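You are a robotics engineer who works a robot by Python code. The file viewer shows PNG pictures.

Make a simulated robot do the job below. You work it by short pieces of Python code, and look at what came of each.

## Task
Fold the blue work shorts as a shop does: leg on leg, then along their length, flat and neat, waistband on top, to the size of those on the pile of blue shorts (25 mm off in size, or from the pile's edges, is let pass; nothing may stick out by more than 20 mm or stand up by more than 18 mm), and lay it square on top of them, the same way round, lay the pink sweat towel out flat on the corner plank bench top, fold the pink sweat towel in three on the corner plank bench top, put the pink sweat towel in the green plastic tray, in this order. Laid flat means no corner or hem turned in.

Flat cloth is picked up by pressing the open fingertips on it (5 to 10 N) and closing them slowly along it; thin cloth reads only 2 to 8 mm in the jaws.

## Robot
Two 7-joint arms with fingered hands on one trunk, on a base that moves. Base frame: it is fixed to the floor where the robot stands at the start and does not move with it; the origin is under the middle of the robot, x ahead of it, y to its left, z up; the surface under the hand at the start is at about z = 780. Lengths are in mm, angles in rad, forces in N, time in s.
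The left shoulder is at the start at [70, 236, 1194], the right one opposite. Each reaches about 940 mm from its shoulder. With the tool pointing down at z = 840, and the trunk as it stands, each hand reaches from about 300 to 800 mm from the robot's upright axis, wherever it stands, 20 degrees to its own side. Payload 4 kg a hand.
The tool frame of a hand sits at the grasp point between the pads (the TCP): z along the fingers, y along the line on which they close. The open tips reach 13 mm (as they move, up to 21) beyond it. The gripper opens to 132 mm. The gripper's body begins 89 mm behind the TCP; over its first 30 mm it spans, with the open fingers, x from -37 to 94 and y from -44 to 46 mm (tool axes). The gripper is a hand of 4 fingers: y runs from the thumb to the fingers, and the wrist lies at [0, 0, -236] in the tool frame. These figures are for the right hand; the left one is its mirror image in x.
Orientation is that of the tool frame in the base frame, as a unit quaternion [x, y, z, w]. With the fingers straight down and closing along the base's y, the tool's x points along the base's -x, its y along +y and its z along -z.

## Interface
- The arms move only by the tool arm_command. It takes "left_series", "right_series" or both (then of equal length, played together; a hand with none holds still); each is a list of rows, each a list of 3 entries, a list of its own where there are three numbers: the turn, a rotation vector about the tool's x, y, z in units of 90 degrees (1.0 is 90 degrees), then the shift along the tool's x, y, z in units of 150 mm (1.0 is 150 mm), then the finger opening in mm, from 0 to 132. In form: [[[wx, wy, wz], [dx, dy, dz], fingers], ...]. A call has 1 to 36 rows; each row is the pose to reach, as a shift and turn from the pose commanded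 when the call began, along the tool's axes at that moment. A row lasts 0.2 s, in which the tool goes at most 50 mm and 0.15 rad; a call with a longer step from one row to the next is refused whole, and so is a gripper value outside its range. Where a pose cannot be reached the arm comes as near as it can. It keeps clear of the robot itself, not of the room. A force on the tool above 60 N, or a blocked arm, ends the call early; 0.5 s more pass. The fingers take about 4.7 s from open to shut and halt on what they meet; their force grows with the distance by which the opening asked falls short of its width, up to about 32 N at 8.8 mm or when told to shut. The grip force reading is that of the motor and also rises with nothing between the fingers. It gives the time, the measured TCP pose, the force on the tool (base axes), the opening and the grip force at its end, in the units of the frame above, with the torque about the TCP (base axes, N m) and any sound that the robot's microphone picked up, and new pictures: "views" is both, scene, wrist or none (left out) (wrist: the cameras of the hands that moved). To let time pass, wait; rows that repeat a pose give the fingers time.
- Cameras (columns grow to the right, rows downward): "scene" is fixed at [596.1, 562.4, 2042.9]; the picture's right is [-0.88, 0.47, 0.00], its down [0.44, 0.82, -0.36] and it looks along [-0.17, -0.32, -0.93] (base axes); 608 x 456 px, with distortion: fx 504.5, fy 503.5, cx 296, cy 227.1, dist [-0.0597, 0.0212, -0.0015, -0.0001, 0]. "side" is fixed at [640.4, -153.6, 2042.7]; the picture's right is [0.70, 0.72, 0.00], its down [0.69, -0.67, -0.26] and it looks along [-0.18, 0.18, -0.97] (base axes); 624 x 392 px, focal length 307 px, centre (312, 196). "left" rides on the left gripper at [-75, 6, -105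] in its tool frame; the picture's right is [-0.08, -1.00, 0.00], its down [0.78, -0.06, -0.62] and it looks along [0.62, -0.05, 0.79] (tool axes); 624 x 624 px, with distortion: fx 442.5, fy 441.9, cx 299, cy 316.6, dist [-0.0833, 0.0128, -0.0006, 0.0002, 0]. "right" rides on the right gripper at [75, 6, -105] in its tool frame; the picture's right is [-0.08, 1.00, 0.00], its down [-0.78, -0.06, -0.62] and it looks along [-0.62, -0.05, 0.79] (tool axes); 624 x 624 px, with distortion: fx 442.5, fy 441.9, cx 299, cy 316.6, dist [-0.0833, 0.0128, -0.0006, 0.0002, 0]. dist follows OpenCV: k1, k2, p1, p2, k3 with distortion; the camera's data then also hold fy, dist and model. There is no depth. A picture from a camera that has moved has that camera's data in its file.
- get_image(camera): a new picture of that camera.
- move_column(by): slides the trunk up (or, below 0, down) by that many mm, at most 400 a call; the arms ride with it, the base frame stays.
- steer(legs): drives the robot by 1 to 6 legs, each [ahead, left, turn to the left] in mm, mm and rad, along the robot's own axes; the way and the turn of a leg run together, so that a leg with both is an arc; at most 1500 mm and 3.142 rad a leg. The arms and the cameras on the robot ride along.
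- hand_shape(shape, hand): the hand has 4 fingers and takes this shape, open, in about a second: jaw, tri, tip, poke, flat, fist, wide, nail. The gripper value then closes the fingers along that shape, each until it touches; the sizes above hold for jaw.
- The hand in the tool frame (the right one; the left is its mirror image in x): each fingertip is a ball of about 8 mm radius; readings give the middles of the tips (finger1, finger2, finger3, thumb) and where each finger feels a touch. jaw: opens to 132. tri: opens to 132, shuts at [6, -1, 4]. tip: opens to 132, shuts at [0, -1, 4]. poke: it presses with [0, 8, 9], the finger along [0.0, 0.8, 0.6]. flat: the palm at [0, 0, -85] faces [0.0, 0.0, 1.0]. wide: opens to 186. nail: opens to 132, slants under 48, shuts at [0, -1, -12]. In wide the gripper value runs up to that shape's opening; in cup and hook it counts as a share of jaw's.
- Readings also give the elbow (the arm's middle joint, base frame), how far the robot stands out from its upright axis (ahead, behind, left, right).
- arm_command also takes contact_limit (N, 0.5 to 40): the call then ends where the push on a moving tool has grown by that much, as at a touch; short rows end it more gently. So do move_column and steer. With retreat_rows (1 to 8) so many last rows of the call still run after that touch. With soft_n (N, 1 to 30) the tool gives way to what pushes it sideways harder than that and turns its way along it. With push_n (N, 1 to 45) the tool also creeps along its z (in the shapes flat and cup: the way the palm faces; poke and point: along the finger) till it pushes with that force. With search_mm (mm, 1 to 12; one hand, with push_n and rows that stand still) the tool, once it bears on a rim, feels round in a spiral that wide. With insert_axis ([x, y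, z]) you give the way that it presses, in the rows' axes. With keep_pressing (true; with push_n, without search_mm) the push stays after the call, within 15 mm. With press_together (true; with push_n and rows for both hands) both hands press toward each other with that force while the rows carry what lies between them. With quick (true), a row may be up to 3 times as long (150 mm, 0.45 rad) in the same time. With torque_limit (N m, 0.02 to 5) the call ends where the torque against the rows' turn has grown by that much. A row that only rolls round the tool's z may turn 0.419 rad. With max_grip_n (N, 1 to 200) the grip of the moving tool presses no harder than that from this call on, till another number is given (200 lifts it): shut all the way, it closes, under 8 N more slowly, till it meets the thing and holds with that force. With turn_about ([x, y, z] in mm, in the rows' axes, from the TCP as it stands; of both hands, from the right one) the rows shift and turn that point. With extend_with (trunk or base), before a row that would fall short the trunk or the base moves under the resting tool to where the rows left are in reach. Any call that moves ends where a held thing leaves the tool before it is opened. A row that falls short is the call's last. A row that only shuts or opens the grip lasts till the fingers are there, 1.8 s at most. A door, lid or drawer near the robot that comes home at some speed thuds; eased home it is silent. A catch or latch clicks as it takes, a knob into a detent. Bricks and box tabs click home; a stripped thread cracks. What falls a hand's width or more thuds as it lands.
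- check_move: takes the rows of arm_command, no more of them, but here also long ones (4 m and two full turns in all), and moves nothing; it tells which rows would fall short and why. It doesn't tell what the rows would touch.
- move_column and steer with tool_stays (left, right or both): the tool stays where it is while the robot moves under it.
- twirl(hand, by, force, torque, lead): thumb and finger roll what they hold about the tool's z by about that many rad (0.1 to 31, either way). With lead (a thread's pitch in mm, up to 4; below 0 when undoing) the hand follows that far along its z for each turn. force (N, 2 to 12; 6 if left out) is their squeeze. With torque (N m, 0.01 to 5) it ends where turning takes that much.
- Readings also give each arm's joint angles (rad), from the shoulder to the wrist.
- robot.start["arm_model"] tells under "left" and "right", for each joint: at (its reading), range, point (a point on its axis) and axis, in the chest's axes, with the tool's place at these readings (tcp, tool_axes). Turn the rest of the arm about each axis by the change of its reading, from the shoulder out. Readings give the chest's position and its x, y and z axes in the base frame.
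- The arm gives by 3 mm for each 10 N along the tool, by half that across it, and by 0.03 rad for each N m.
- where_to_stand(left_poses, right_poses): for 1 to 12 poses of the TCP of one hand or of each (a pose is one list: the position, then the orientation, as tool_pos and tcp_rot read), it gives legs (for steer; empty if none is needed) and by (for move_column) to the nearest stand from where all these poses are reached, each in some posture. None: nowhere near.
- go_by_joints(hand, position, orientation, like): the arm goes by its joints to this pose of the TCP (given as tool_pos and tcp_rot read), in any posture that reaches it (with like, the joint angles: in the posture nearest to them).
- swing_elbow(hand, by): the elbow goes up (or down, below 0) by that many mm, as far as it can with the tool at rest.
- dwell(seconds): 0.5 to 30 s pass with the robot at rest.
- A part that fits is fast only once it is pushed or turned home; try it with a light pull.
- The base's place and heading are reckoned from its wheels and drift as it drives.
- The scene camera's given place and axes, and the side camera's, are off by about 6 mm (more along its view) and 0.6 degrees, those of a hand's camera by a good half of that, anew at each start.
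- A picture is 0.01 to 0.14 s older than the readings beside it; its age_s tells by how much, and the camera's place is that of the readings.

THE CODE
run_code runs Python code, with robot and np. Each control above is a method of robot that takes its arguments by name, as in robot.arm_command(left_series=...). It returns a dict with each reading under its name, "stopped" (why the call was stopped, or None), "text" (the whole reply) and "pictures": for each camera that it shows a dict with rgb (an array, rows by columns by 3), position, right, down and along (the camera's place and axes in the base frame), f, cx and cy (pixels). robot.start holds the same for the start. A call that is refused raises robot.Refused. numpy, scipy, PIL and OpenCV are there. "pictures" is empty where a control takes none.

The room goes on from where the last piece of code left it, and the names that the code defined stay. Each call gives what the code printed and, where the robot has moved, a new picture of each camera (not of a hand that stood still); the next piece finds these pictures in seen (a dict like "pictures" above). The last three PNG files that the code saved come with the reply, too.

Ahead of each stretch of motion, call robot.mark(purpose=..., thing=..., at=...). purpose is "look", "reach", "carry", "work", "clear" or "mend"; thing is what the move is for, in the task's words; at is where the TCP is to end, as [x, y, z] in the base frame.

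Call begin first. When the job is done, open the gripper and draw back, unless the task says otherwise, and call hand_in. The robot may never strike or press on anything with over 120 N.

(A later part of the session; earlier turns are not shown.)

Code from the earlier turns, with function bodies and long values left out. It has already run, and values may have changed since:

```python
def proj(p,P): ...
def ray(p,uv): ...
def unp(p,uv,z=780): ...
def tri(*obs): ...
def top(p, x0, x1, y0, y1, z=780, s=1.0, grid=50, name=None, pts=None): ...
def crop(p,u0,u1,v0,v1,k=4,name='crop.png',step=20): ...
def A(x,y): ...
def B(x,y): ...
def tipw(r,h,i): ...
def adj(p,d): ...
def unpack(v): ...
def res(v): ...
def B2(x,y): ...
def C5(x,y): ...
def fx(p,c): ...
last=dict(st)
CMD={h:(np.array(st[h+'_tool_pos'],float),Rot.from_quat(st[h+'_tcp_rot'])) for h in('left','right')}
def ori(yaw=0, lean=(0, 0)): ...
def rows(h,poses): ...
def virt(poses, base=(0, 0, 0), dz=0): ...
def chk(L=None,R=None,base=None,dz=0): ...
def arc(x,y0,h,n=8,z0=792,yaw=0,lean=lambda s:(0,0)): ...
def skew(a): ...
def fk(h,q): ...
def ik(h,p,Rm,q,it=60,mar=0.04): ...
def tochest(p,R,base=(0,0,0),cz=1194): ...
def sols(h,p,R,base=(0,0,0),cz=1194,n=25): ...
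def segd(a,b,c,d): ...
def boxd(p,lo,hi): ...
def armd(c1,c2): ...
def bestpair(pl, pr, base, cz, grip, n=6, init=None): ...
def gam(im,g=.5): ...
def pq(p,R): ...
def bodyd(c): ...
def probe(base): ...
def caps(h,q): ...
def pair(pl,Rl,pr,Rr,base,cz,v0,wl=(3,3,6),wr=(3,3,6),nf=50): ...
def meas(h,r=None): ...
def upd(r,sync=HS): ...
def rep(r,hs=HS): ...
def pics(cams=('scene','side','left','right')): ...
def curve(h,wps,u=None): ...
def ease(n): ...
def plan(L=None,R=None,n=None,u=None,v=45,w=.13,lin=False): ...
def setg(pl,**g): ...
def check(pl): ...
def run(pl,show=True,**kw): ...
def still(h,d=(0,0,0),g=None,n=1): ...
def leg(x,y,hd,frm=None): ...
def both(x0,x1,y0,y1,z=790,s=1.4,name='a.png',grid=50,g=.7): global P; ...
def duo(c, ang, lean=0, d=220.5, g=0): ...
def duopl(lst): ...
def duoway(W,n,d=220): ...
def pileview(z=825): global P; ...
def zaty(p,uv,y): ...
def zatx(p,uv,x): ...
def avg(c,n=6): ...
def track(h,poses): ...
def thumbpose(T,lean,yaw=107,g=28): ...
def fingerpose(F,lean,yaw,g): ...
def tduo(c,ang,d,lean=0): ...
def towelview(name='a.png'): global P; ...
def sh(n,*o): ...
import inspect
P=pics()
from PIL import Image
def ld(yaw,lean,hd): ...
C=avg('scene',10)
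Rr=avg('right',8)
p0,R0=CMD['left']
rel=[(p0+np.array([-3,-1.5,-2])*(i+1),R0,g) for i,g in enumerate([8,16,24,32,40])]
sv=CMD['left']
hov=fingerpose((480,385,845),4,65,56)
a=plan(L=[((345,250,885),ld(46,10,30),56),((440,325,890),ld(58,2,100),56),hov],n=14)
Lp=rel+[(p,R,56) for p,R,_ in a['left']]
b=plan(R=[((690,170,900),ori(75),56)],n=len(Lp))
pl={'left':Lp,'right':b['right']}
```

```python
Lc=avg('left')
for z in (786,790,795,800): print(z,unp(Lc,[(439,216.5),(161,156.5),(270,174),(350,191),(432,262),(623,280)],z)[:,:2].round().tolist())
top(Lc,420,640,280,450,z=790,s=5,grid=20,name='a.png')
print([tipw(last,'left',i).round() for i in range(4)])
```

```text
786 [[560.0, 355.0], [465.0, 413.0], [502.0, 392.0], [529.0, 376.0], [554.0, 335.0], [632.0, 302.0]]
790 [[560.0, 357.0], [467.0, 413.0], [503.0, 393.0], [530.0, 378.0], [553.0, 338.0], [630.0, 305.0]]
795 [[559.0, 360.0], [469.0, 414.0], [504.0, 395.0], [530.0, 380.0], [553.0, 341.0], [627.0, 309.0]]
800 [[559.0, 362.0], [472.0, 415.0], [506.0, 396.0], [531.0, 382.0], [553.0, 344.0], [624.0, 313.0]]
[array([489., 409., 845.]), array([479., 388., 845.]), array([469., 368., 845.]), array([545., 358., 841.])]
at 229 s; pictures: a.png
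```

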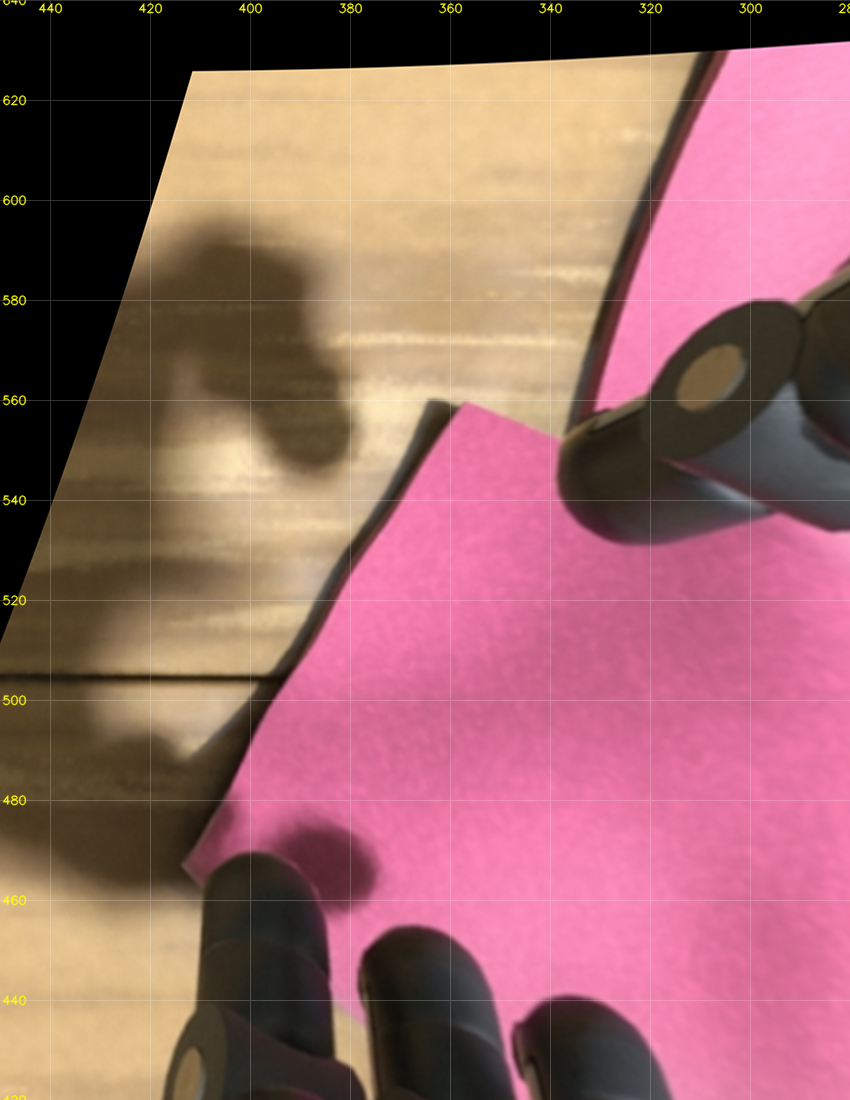

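```python
robot.mark(purpose='reach',thing='pink sweat towel',at=[496,385,800])
F=np.array([488,390,807.])
r=run(plan(L=[fingerpose(F,5,60,52)],n=6))
p,R=CMD['left']
r=run({'left':[(p,R,52)]*5},push_n=7)
print([tipw(last,'left',i).round(1) for i in range(4)]); print([l for l in last['text'].split('\n') if 'touch' in l])
Image.fromarray(avg('left')['rgb']).resize((1248,1248),Image.LANCZOS).save('l.png')
```

```text
t 230.7 stopped None base [51.7, 87.6, 0.604] chest z 1271.3
  left [516.5, 376.9, 809.1] z [-0.08  0.05 -1.  ] y [-0.86  0.49  0.09] F [-0.3, 0.2, 0.2] w 53.0 gf 0.0 q [1.59, -0.157, -2.206, 1.1, -1.086, 0.298, -1.381]
   ! left joints allow a turn about the tool's z of: [1.92, -4.712]
t 231.9 stopped None base [51.7, 87.6, 0.604] chest z 1271.3
  left [516.0, 376.9, 801.4] z [-0.07  0.05 -1.  ] y [-0.86  0.49  0.09] F [-0.1, -0.6, 6.2] w 52.7 gf 0.1 q [1.573, -0.161, -2.213, 1.086, -1.075, 0.295, -1.386]
   ! left_mean force: [-0.1, 0.08, 2.16]
   ! right_mean force: [-0.57, -0.2, 0.0]
   ! left joints allow a turn about the tool's z of: [1.92, -4.712]
[array([496.7, 414.7, 799.1]), array([485.4, 394.2, 800.1]), array([474.8, 373.8, 798.5]), array([546.9, 359.1, 795. ])]
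[]
at 232 s; pictures: scene, left, side, l.png
```

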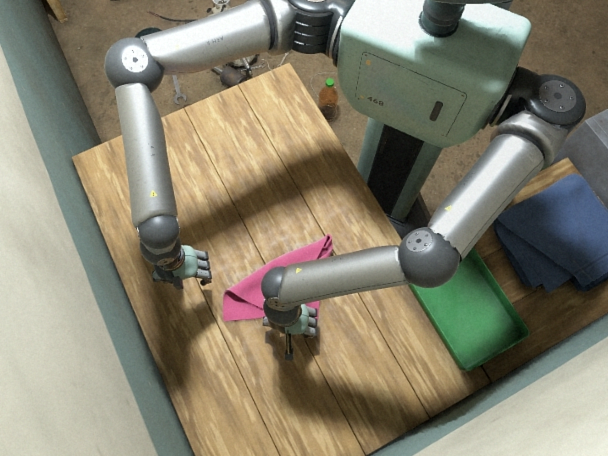

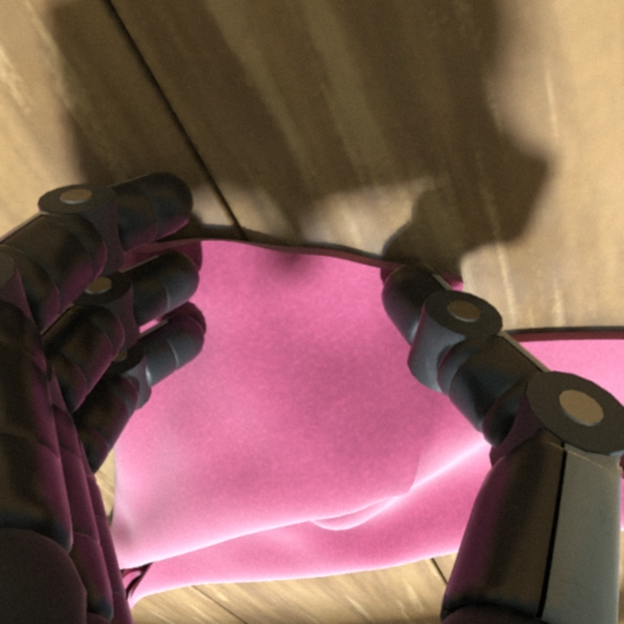

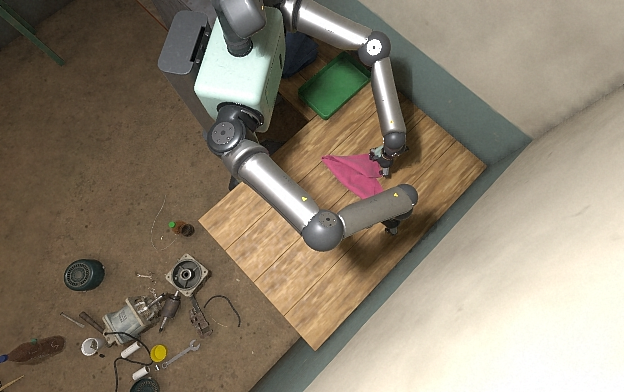

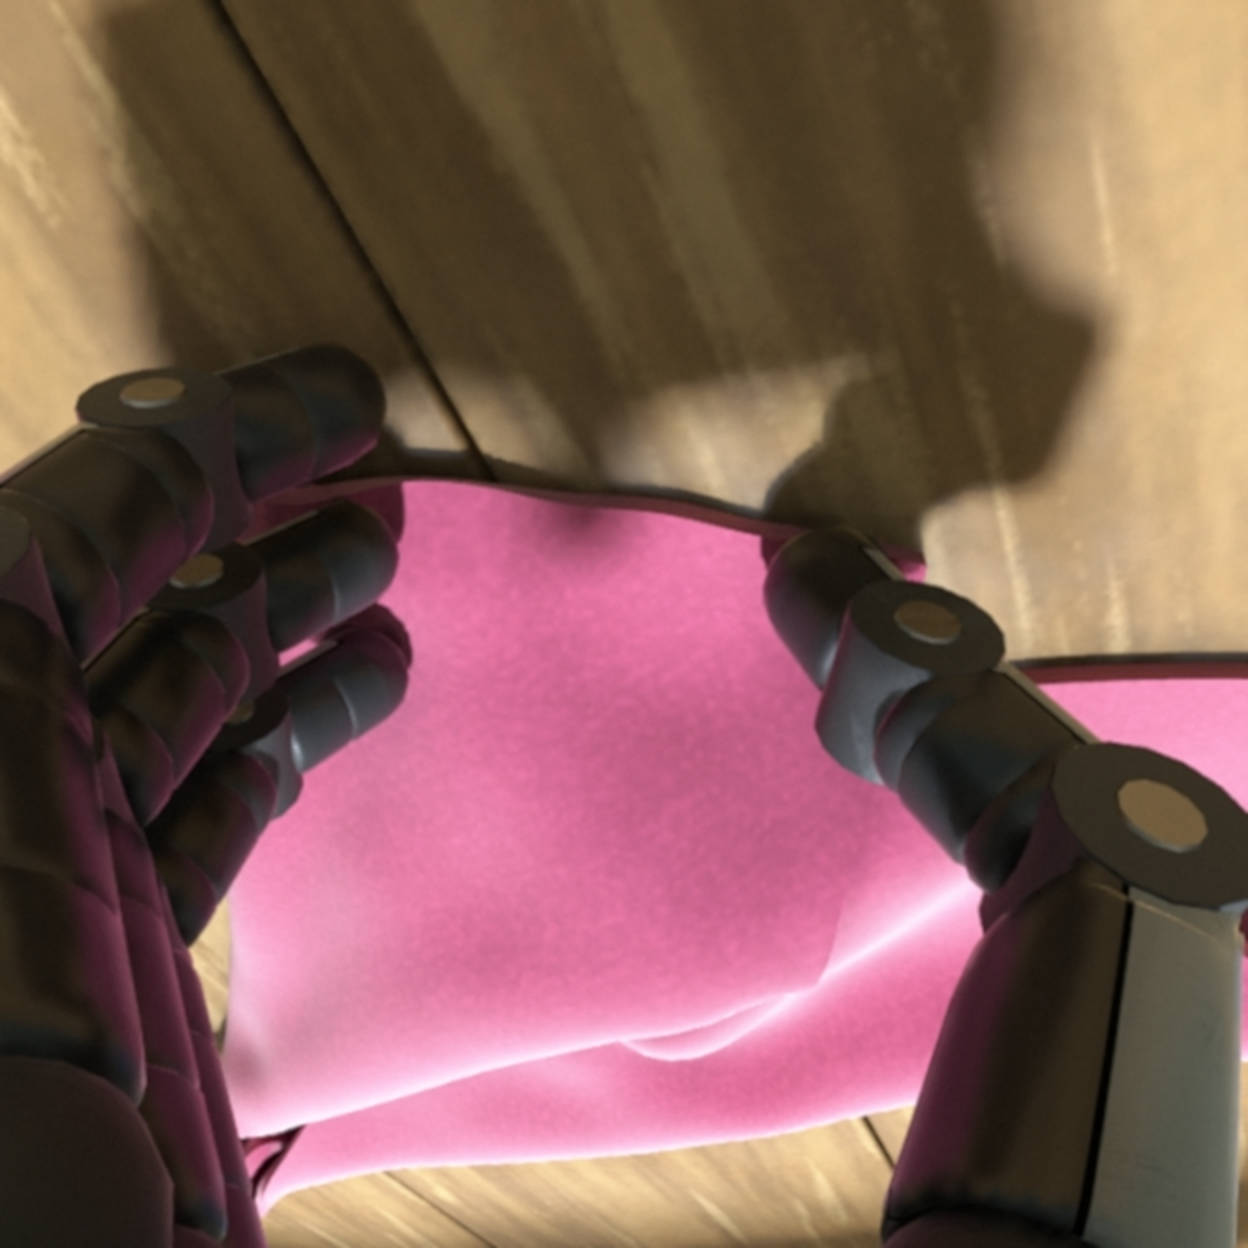

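```python
robot.mark(purpose='work',thing='pink sweat towel',at=[493,390,803])
p,R=CMD['left']
def closeF(h,g0,n=14,frac=1.0):
    p,R=CMD[h]; y=R.apply([0,1,0]); 
    return [(p+y*frac*(g0-g)/2,R,float(g)) for g in np.linspace(g0,0,n+1)[1:]]
c=closeF('left',52,14)
# keep the thumb on the bench: no rise along the tilted closing line
c=[(np.r_[q[:2],p[2]-0.04*(52-g)/2*0],Rq,g) for q,Rq,g in c]
r=run({'left':c+[c[-1]]*2},push_n=8,max_grip_n=16)
print([tipw(last,'left',i).round(1) for i in range(4)])
Image.fromarray(gam(avg('left')['rgb'],.8)).resize((1248,1248),Image.LANCZOS).save('l.png')
```

```text
t 235.3 stopped None base [51.7, 87.6, 0.604] chest z 1271.2
  left [493.9, 389.9, 798.8] z [-0.08  0.05 -1.  ] y [-0.86  0.5   0.09] F [0.7, -1.8, 7.9] w 8.2 gf 16.2 q [1.587, -0.08, -2.201, 1.206, -1.063, 0.239, -1.363]
   ! left_mean force: [1.02, -1.34, 8.59]
   ! right_mean force: [-0.59, -0.19, -0.04]
   ! left joints allow a turn about the tool's z of: [1.92, -4.538]
[array([500.7, 412.4, 797.9]), array([483.5, 395.8, 795. ]), array([473.9, 375.5, 796.8]), array([499.4, 387.1, 798.4])]
at 235 s; pictures: scene, left, side, l.png
```

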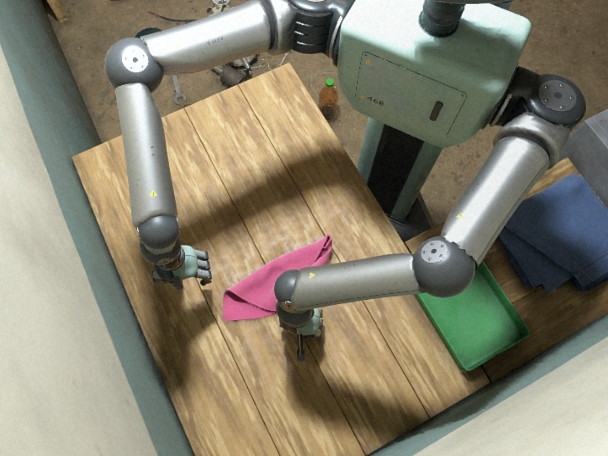

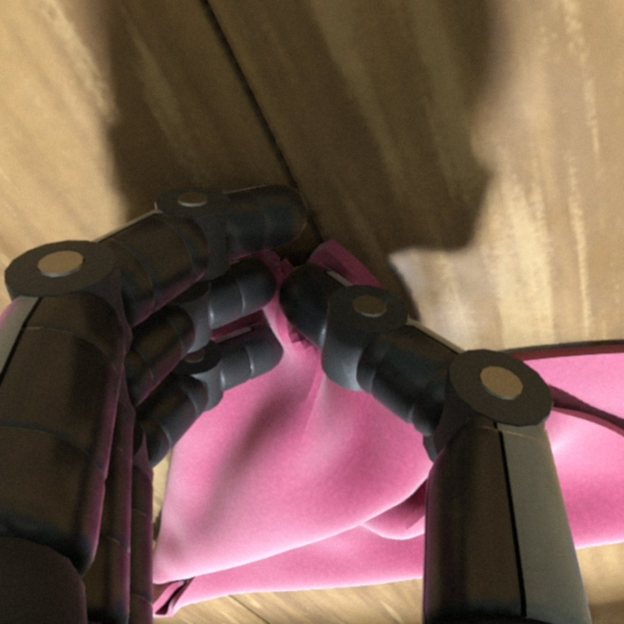

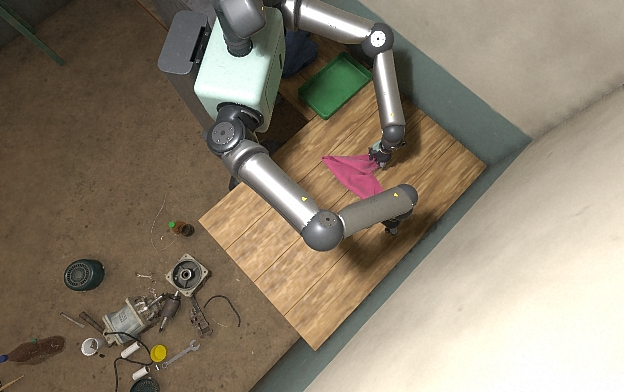

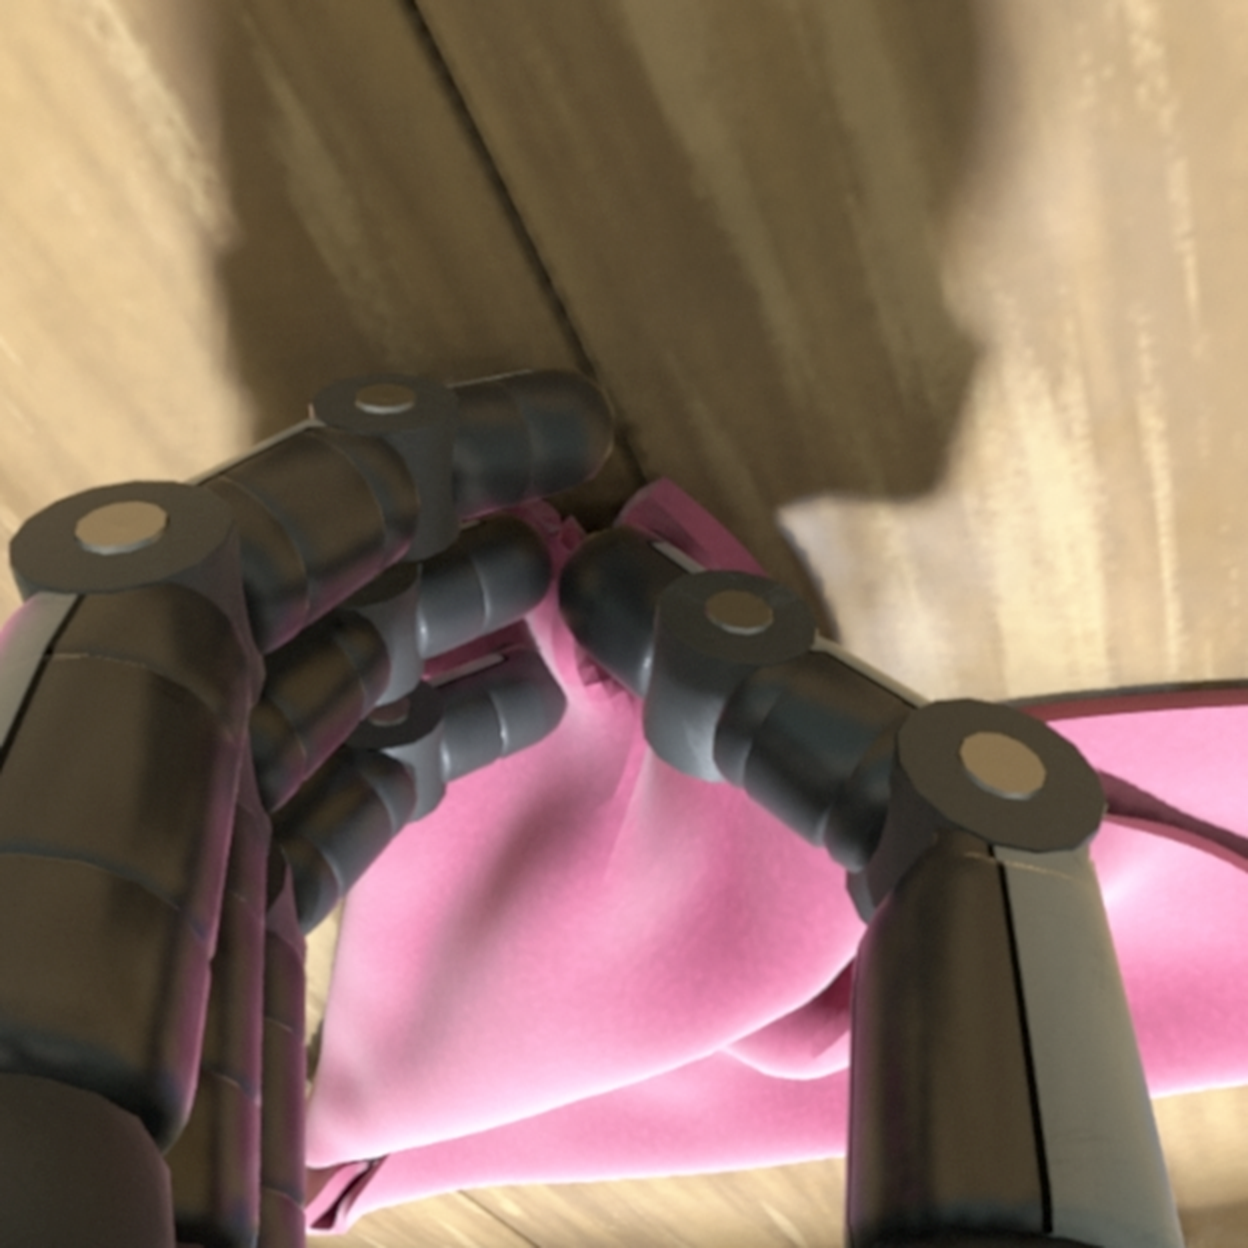

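```python
robot.mark(purpose='work',thing='pink sweat towel',at=[450,435,895])
pl=plan(L=[((490,393,835),ori(48,(-3,2)),0),((472,412,875),ori(10),0),((450,435,895),ori(-35),0)],n=16)
print(check(pl)); print(track('left',pl['left'])[0][::4])
if 'every row' in check(pl):
    r=run(pl)
    both(280,750,130,560,z=790,s=1.8)
    Image.fromarray(gam(avg('left')['rgb'],1.0)).resize((1248,1248),Image.LANCZOS).save('l.png')
```

```text
Traceback (most recent call last):
  File "code87", line 2, in <module>
    pl=plan(L=[((490,393,835),ori(48,(-3,2)),0),((472,412,875),ori(10),0),((450,435,895),ori(-35),0)],n=16)
  File "code17", line 17, in plan
    out={h:[c(s) for s in ss] for h,c in cv.items()}; ok=True
            ~^^^
  File "code17", line 10, in <lambda>
    return lambda s:(np.array(Pp(s)),S(float(np.clip(s,0,1))),float(np.interp(s,u,G)))
                                     ~^^^^^^^^^^^^^^^^^^^^^^^
ValueError: Interpolation times must be within the range [0.0, 0.9999999999999999], both inclusive.
at 235 s; pictures: none, as the robot has not moved
```

```python
src=inspect.getsource(curve); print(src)
exec(src.replace("np.clip(s,0,1)","np.clip(s,0,u[-1])"))
pl=plan(L=[((490,393,835),ori(48,(-3,2)),0),((472,412,875),ori(10),0),((450,435,895),ori(-35),0)],n=16)
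print(len(pl['left']),check(pl)); print(track('left',pl['left'])[0][::4])
if 'every row' in check(pl):
    r=run(pl)
    both(280,750,130,560,z=790,s=1.8)
    Image.fromarray(gam(avg('left')['rgb'],1.0)).resize((1248,1248),Image.LANCZOS).save('l.png')
```

```text
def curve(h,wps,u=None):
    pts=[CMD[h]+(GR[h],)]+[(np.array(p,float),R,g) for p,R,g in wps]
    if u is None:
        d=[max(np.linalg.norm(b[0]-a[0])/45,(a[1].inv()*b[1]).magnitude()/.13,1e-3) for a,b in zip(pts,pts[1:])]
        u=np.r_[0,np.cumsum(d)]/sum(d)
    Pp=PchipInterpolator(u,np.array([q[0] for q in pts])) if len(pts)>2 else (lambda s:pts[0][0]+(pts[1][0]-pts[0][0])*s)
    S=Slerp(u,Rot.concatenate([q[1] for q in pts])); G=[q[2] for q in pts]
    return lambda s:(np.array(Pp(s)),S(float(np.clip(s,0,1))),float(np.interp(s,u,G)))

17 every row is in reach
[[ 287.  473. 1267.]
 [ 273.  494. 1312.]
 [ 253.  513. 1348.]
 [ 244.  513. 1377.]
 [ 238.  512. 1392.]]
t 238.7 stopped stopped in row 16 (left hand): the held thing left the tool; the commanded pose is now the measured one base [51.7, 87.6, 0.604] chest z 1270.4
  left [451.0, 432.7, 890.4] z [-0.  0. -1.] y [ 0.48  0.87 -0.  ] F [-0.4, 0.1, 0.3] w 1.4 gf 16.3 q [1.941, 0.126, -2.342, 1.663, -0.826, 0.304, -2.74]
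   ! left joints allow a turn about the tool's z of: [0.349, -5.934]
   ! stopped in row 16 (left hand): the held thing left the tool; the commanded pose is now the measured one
at 239 s; pictures: scene, left, side, a.png, l.png
```

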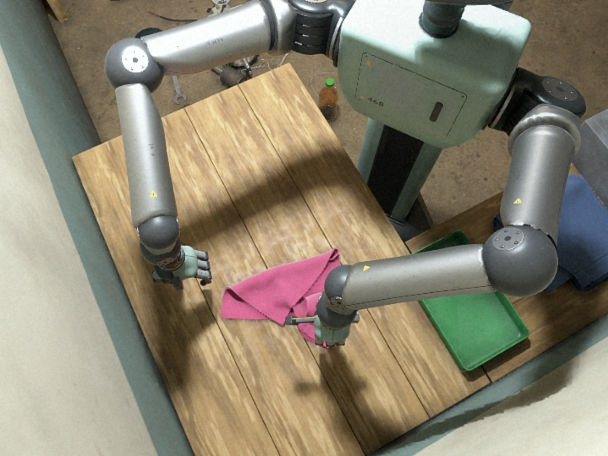

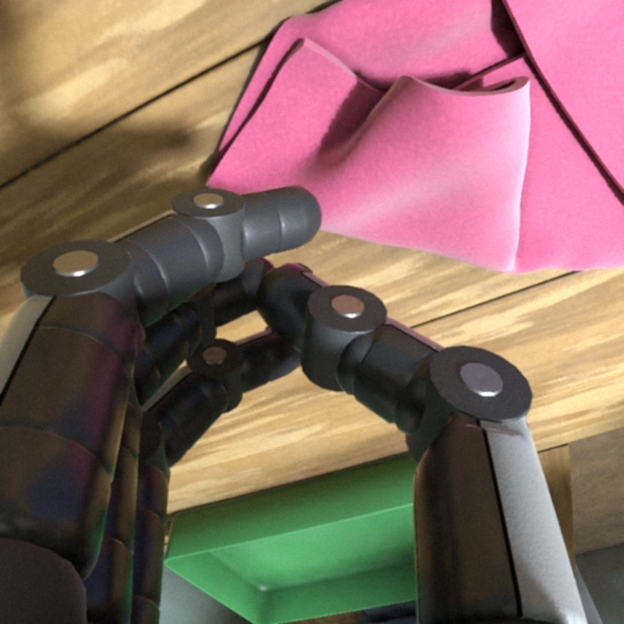

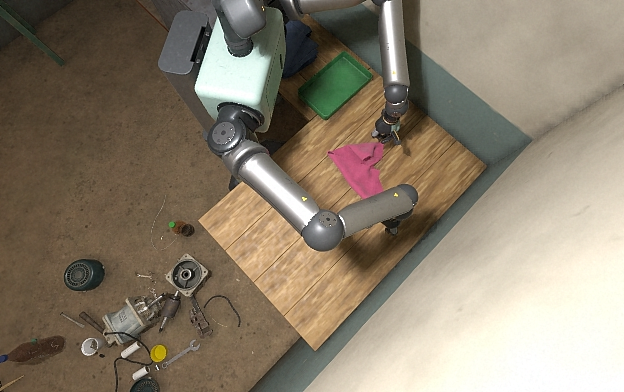

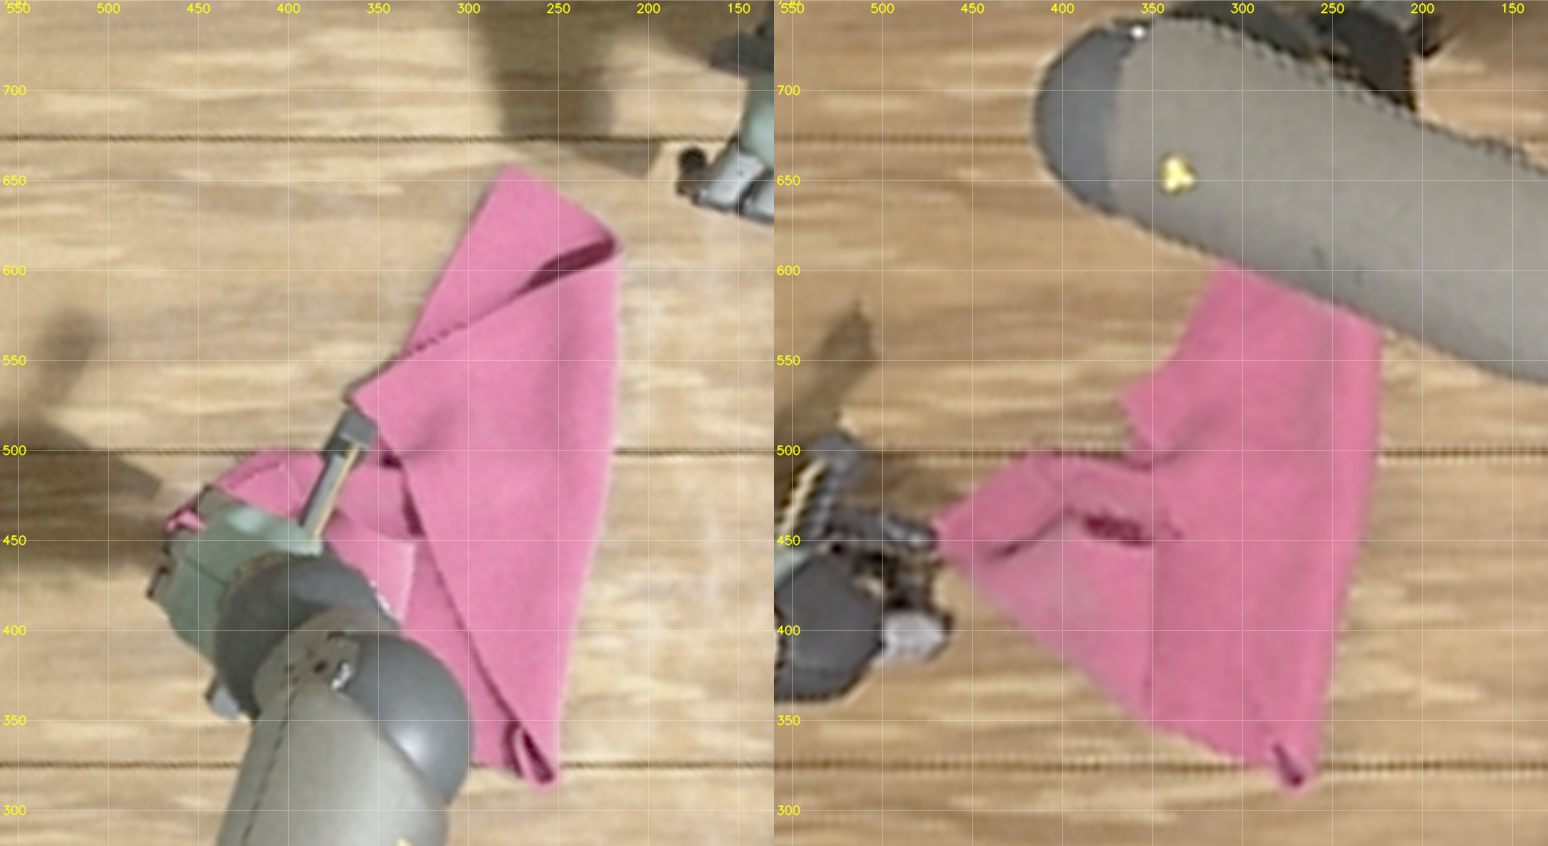

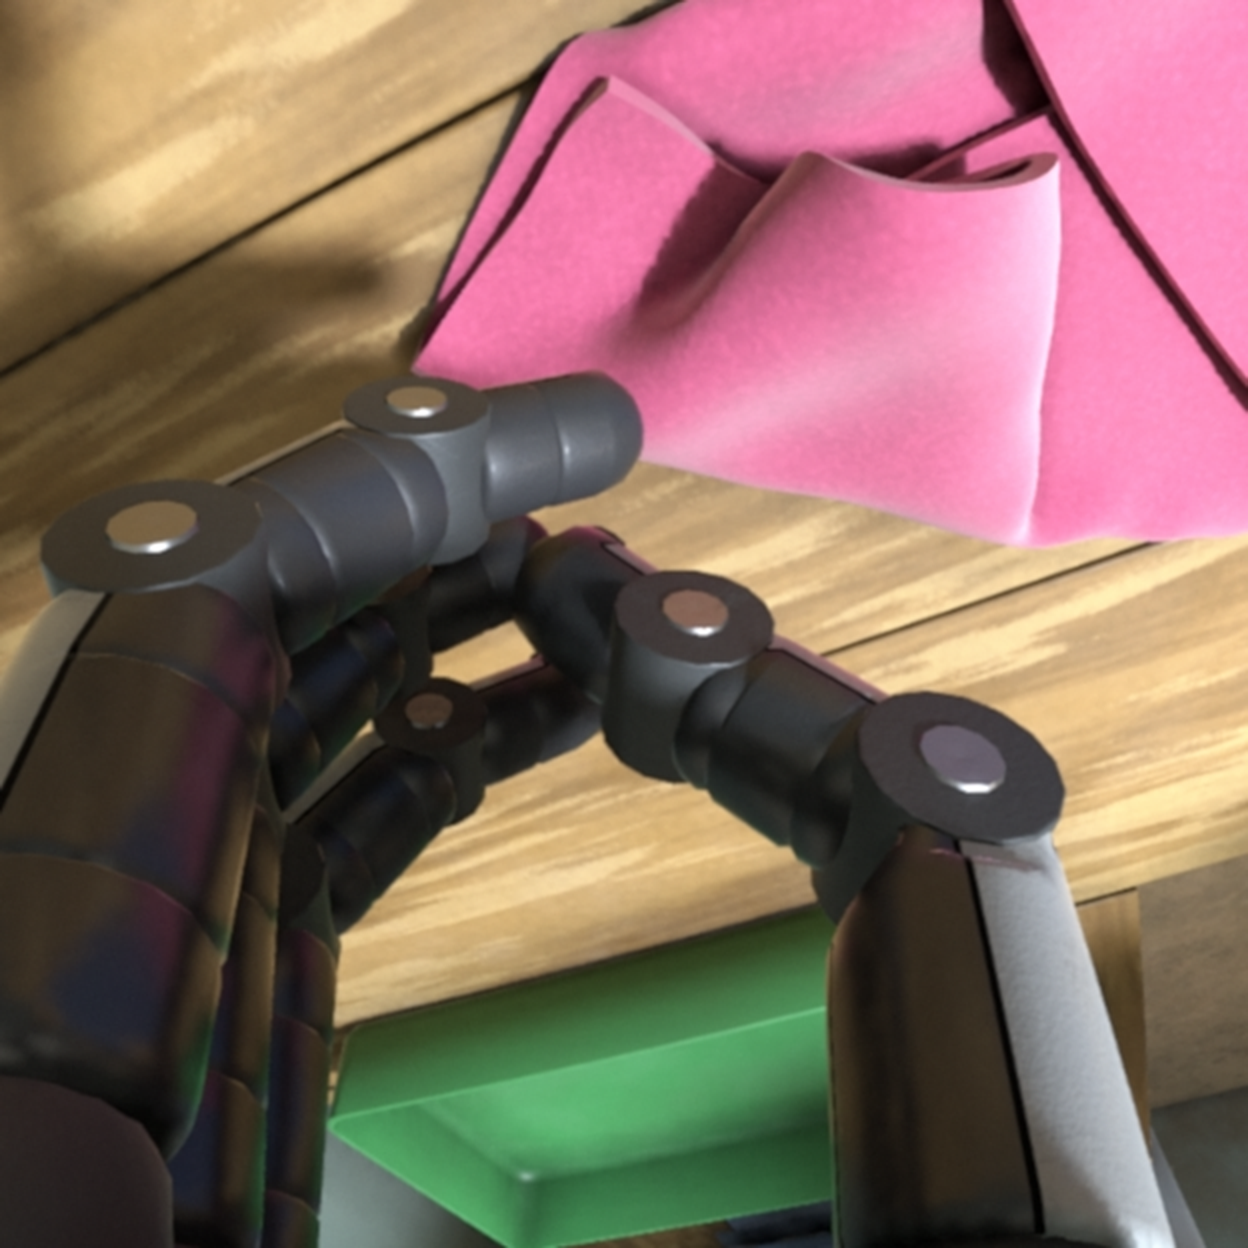

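```python
Lc=avg('left',8); C=avg('scene',10); S=avg('side',10)
Image.fromarray(gam(crop(Lc,190,624,0,290,k=3.5,name=None),1.5)).save('a.png')
a=top(Lc,300,700,180,500,z=790,s=2.5); b=top(S,300,700,180,500,z=790,s=2.5)
Image.fromarray(np.hstack([gam(a,1.4),gam(b,1.1)])).save('b.png')
crop(C,212,350,235,355,k=8,name='c.png',step=10)
```

```text
at 239 s; pictures: a.png, b.png, c.png
```

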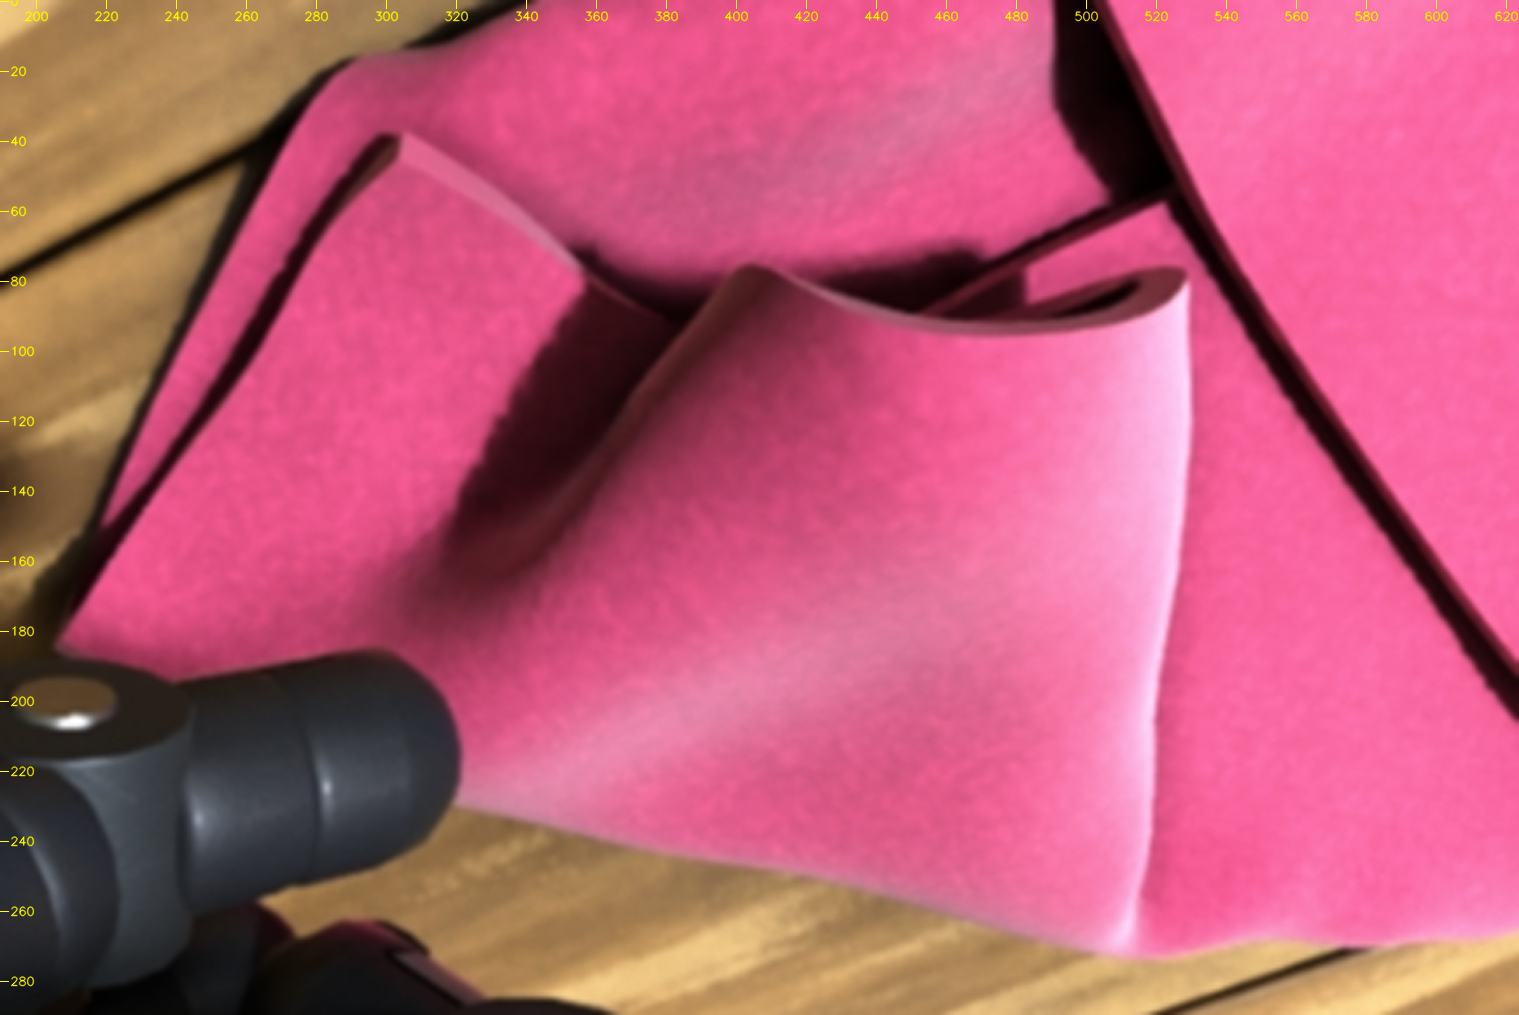

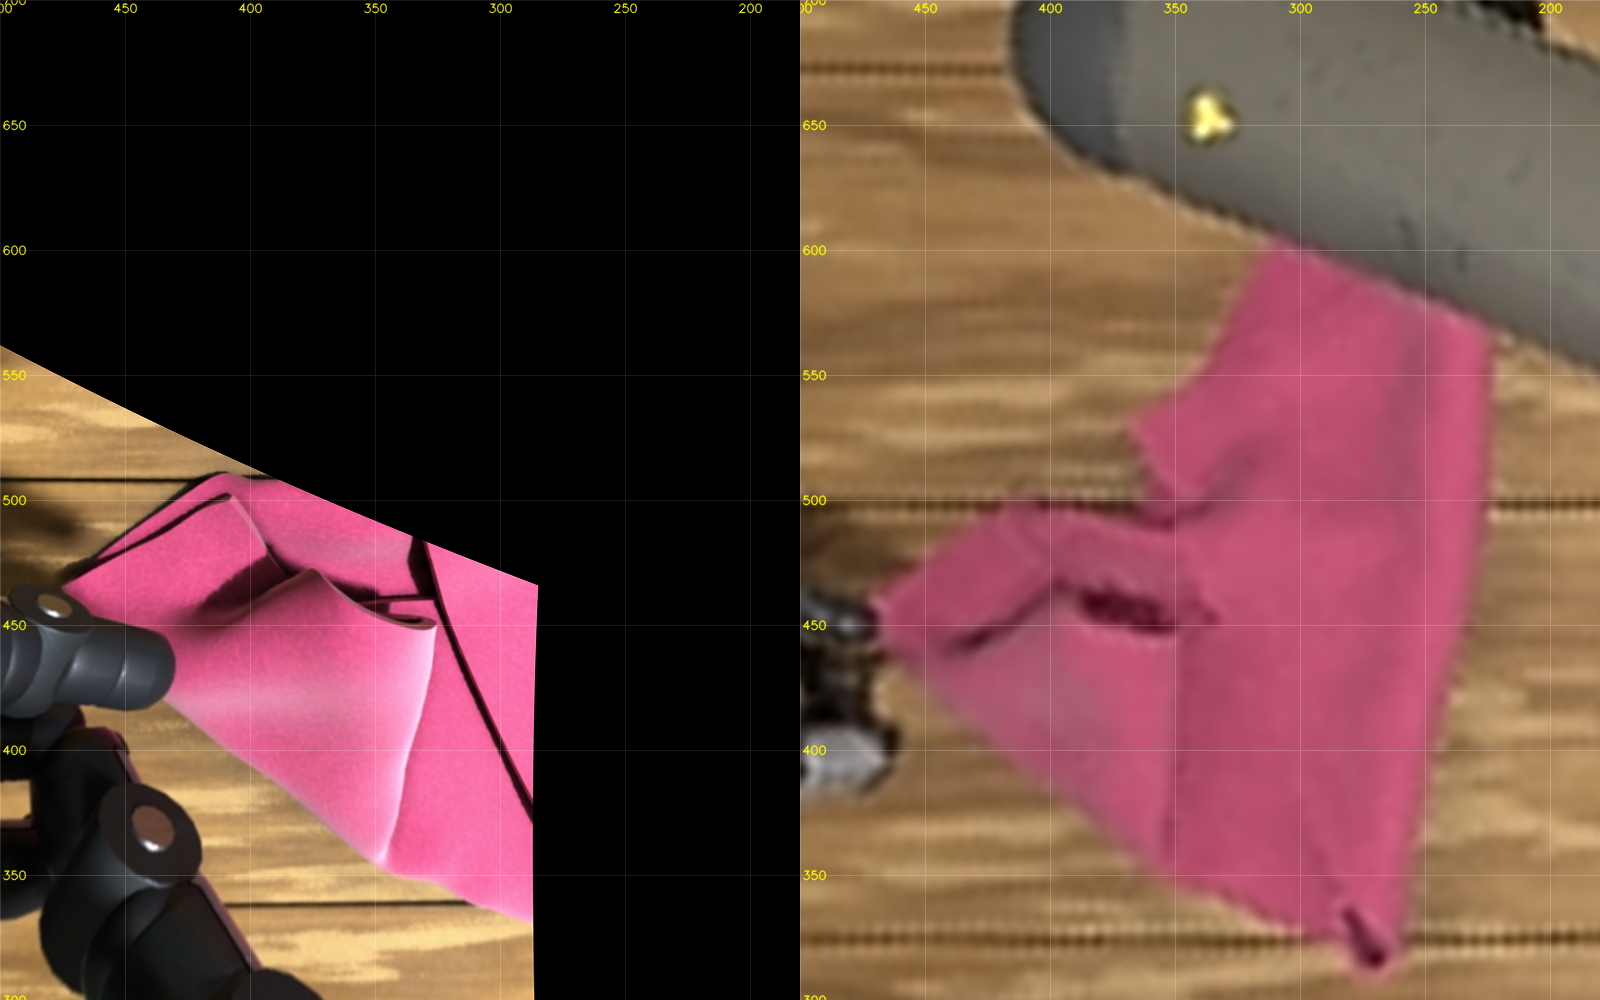

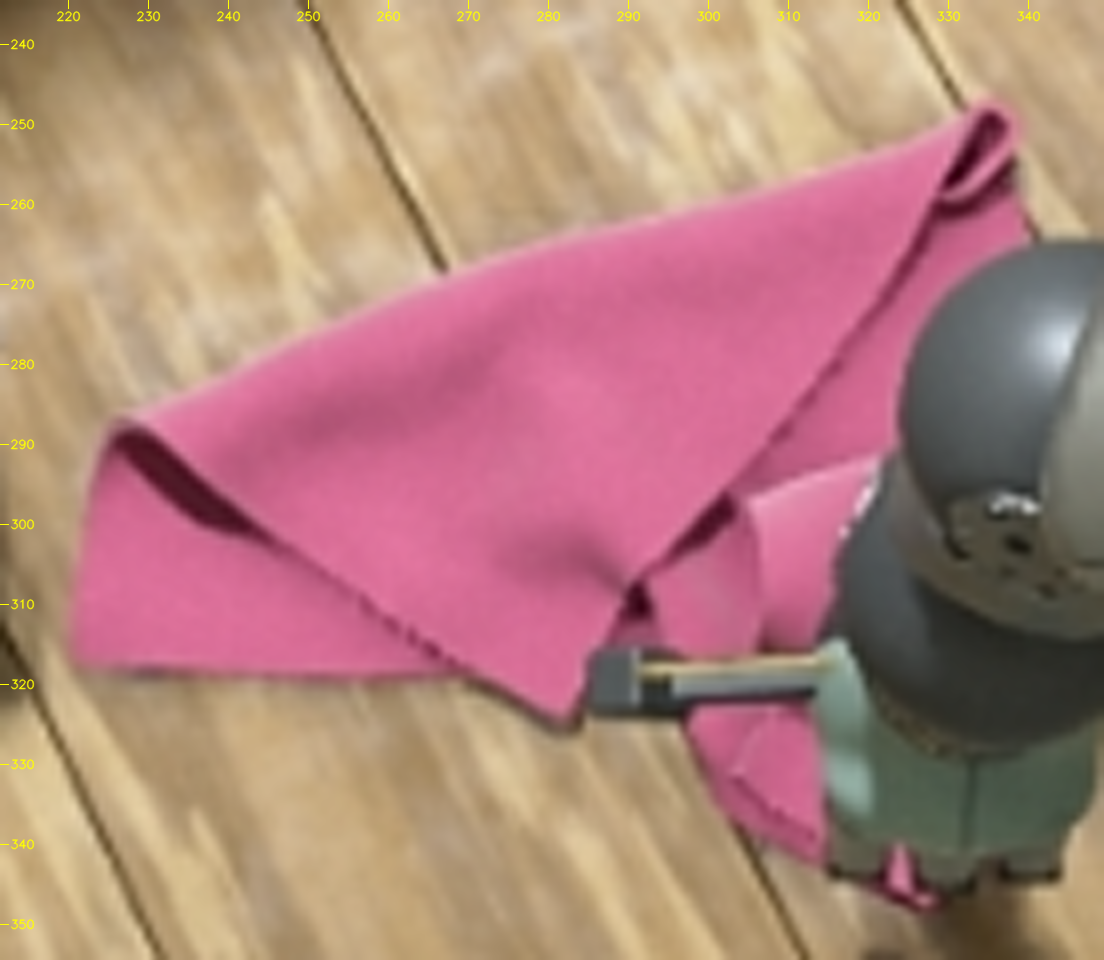

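```python
robot.mark(purpose='reach',thing='pink sweat towel',at=[514,322,845])
hov=fingerpose((530,354,835),-6,-20,56)
pl=plan(L=[((440,495,915),ori(45),30),((425,545,915),ori(122),56)],R=[((600,240,885),ori(25),56),hov],n=20)
pl=setg(pl,left=56)
print(len(pl['left']),check(pl)); print(track('left',pl['left'])[0][::4]);print(track('right',pl['right'])[0][::4])
if 'every row' in check(pl) and track('left',pl['left'])[0][:,1].max()<640:
    r=run(pl)
    both(280,750,130,560,z=790,s=1.8)
    Image.fromarray(gam(avg('left')['rgb'],1.0)).resize((1248,1248),Image.LANCZOS).save('l.png')
    Image.fromarray(gam(avg('right')['rgb'],1.0)).resize((1248,1248),Image.LANCZOS).save('r.png')
```

```text
26 every row is in reach
[[ 235.  525. 1374.]
 [ 224.  540. 1371.]
 [ 209.  559. 1365.]
 [ 194.  576. 1353.]
 [ 182.  590. 1340.]
 [ 171.  600. 1329.]
 [ 164.  606. 1321.]]
[[ 586.  -71. 1323.]
 [ 587.  -65. 1318.]
 [ 588.  -52. 1309.]
 [ 587.  -29. 1296.]
 [ 581.   11. 1281.]
 [ 569.   51. 1263.]
 [ 556.   80. 1247.]]
t 245.5 stopped None base [51.7, 87.6, 0.604] chest z 1271.1
  left [425.3, 544.5, 915.0] z [ 0. -0. -1.] y [-0.85 -0.53 -0.  ] F [-0.3, 0.4, 0.0] w 55.4 gf 0.0 q [1.752, 0.48, -1.99, 1.562, -1.232, 0.159, -0.538]
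  right [518.6, 320.3, 843.9] z [-0.04 -0.09 -0.99] y [ 0.34  0.93 -0.1 ] F [-0.5, -0.2, 0.1] w 55.1 gf 0.2 q [1.609, 0.218, -2.007, 1.464, -1.229, 0.141, 2.199]
   ! left joints allow a turn about the tool's z of: [2.618, -3.491]
   ! right joints allow a turn about the tool's z of: [0.873, -5.411]
at 245 s; pictures: scene, right, left, side, a.png, l.png, r.png
```

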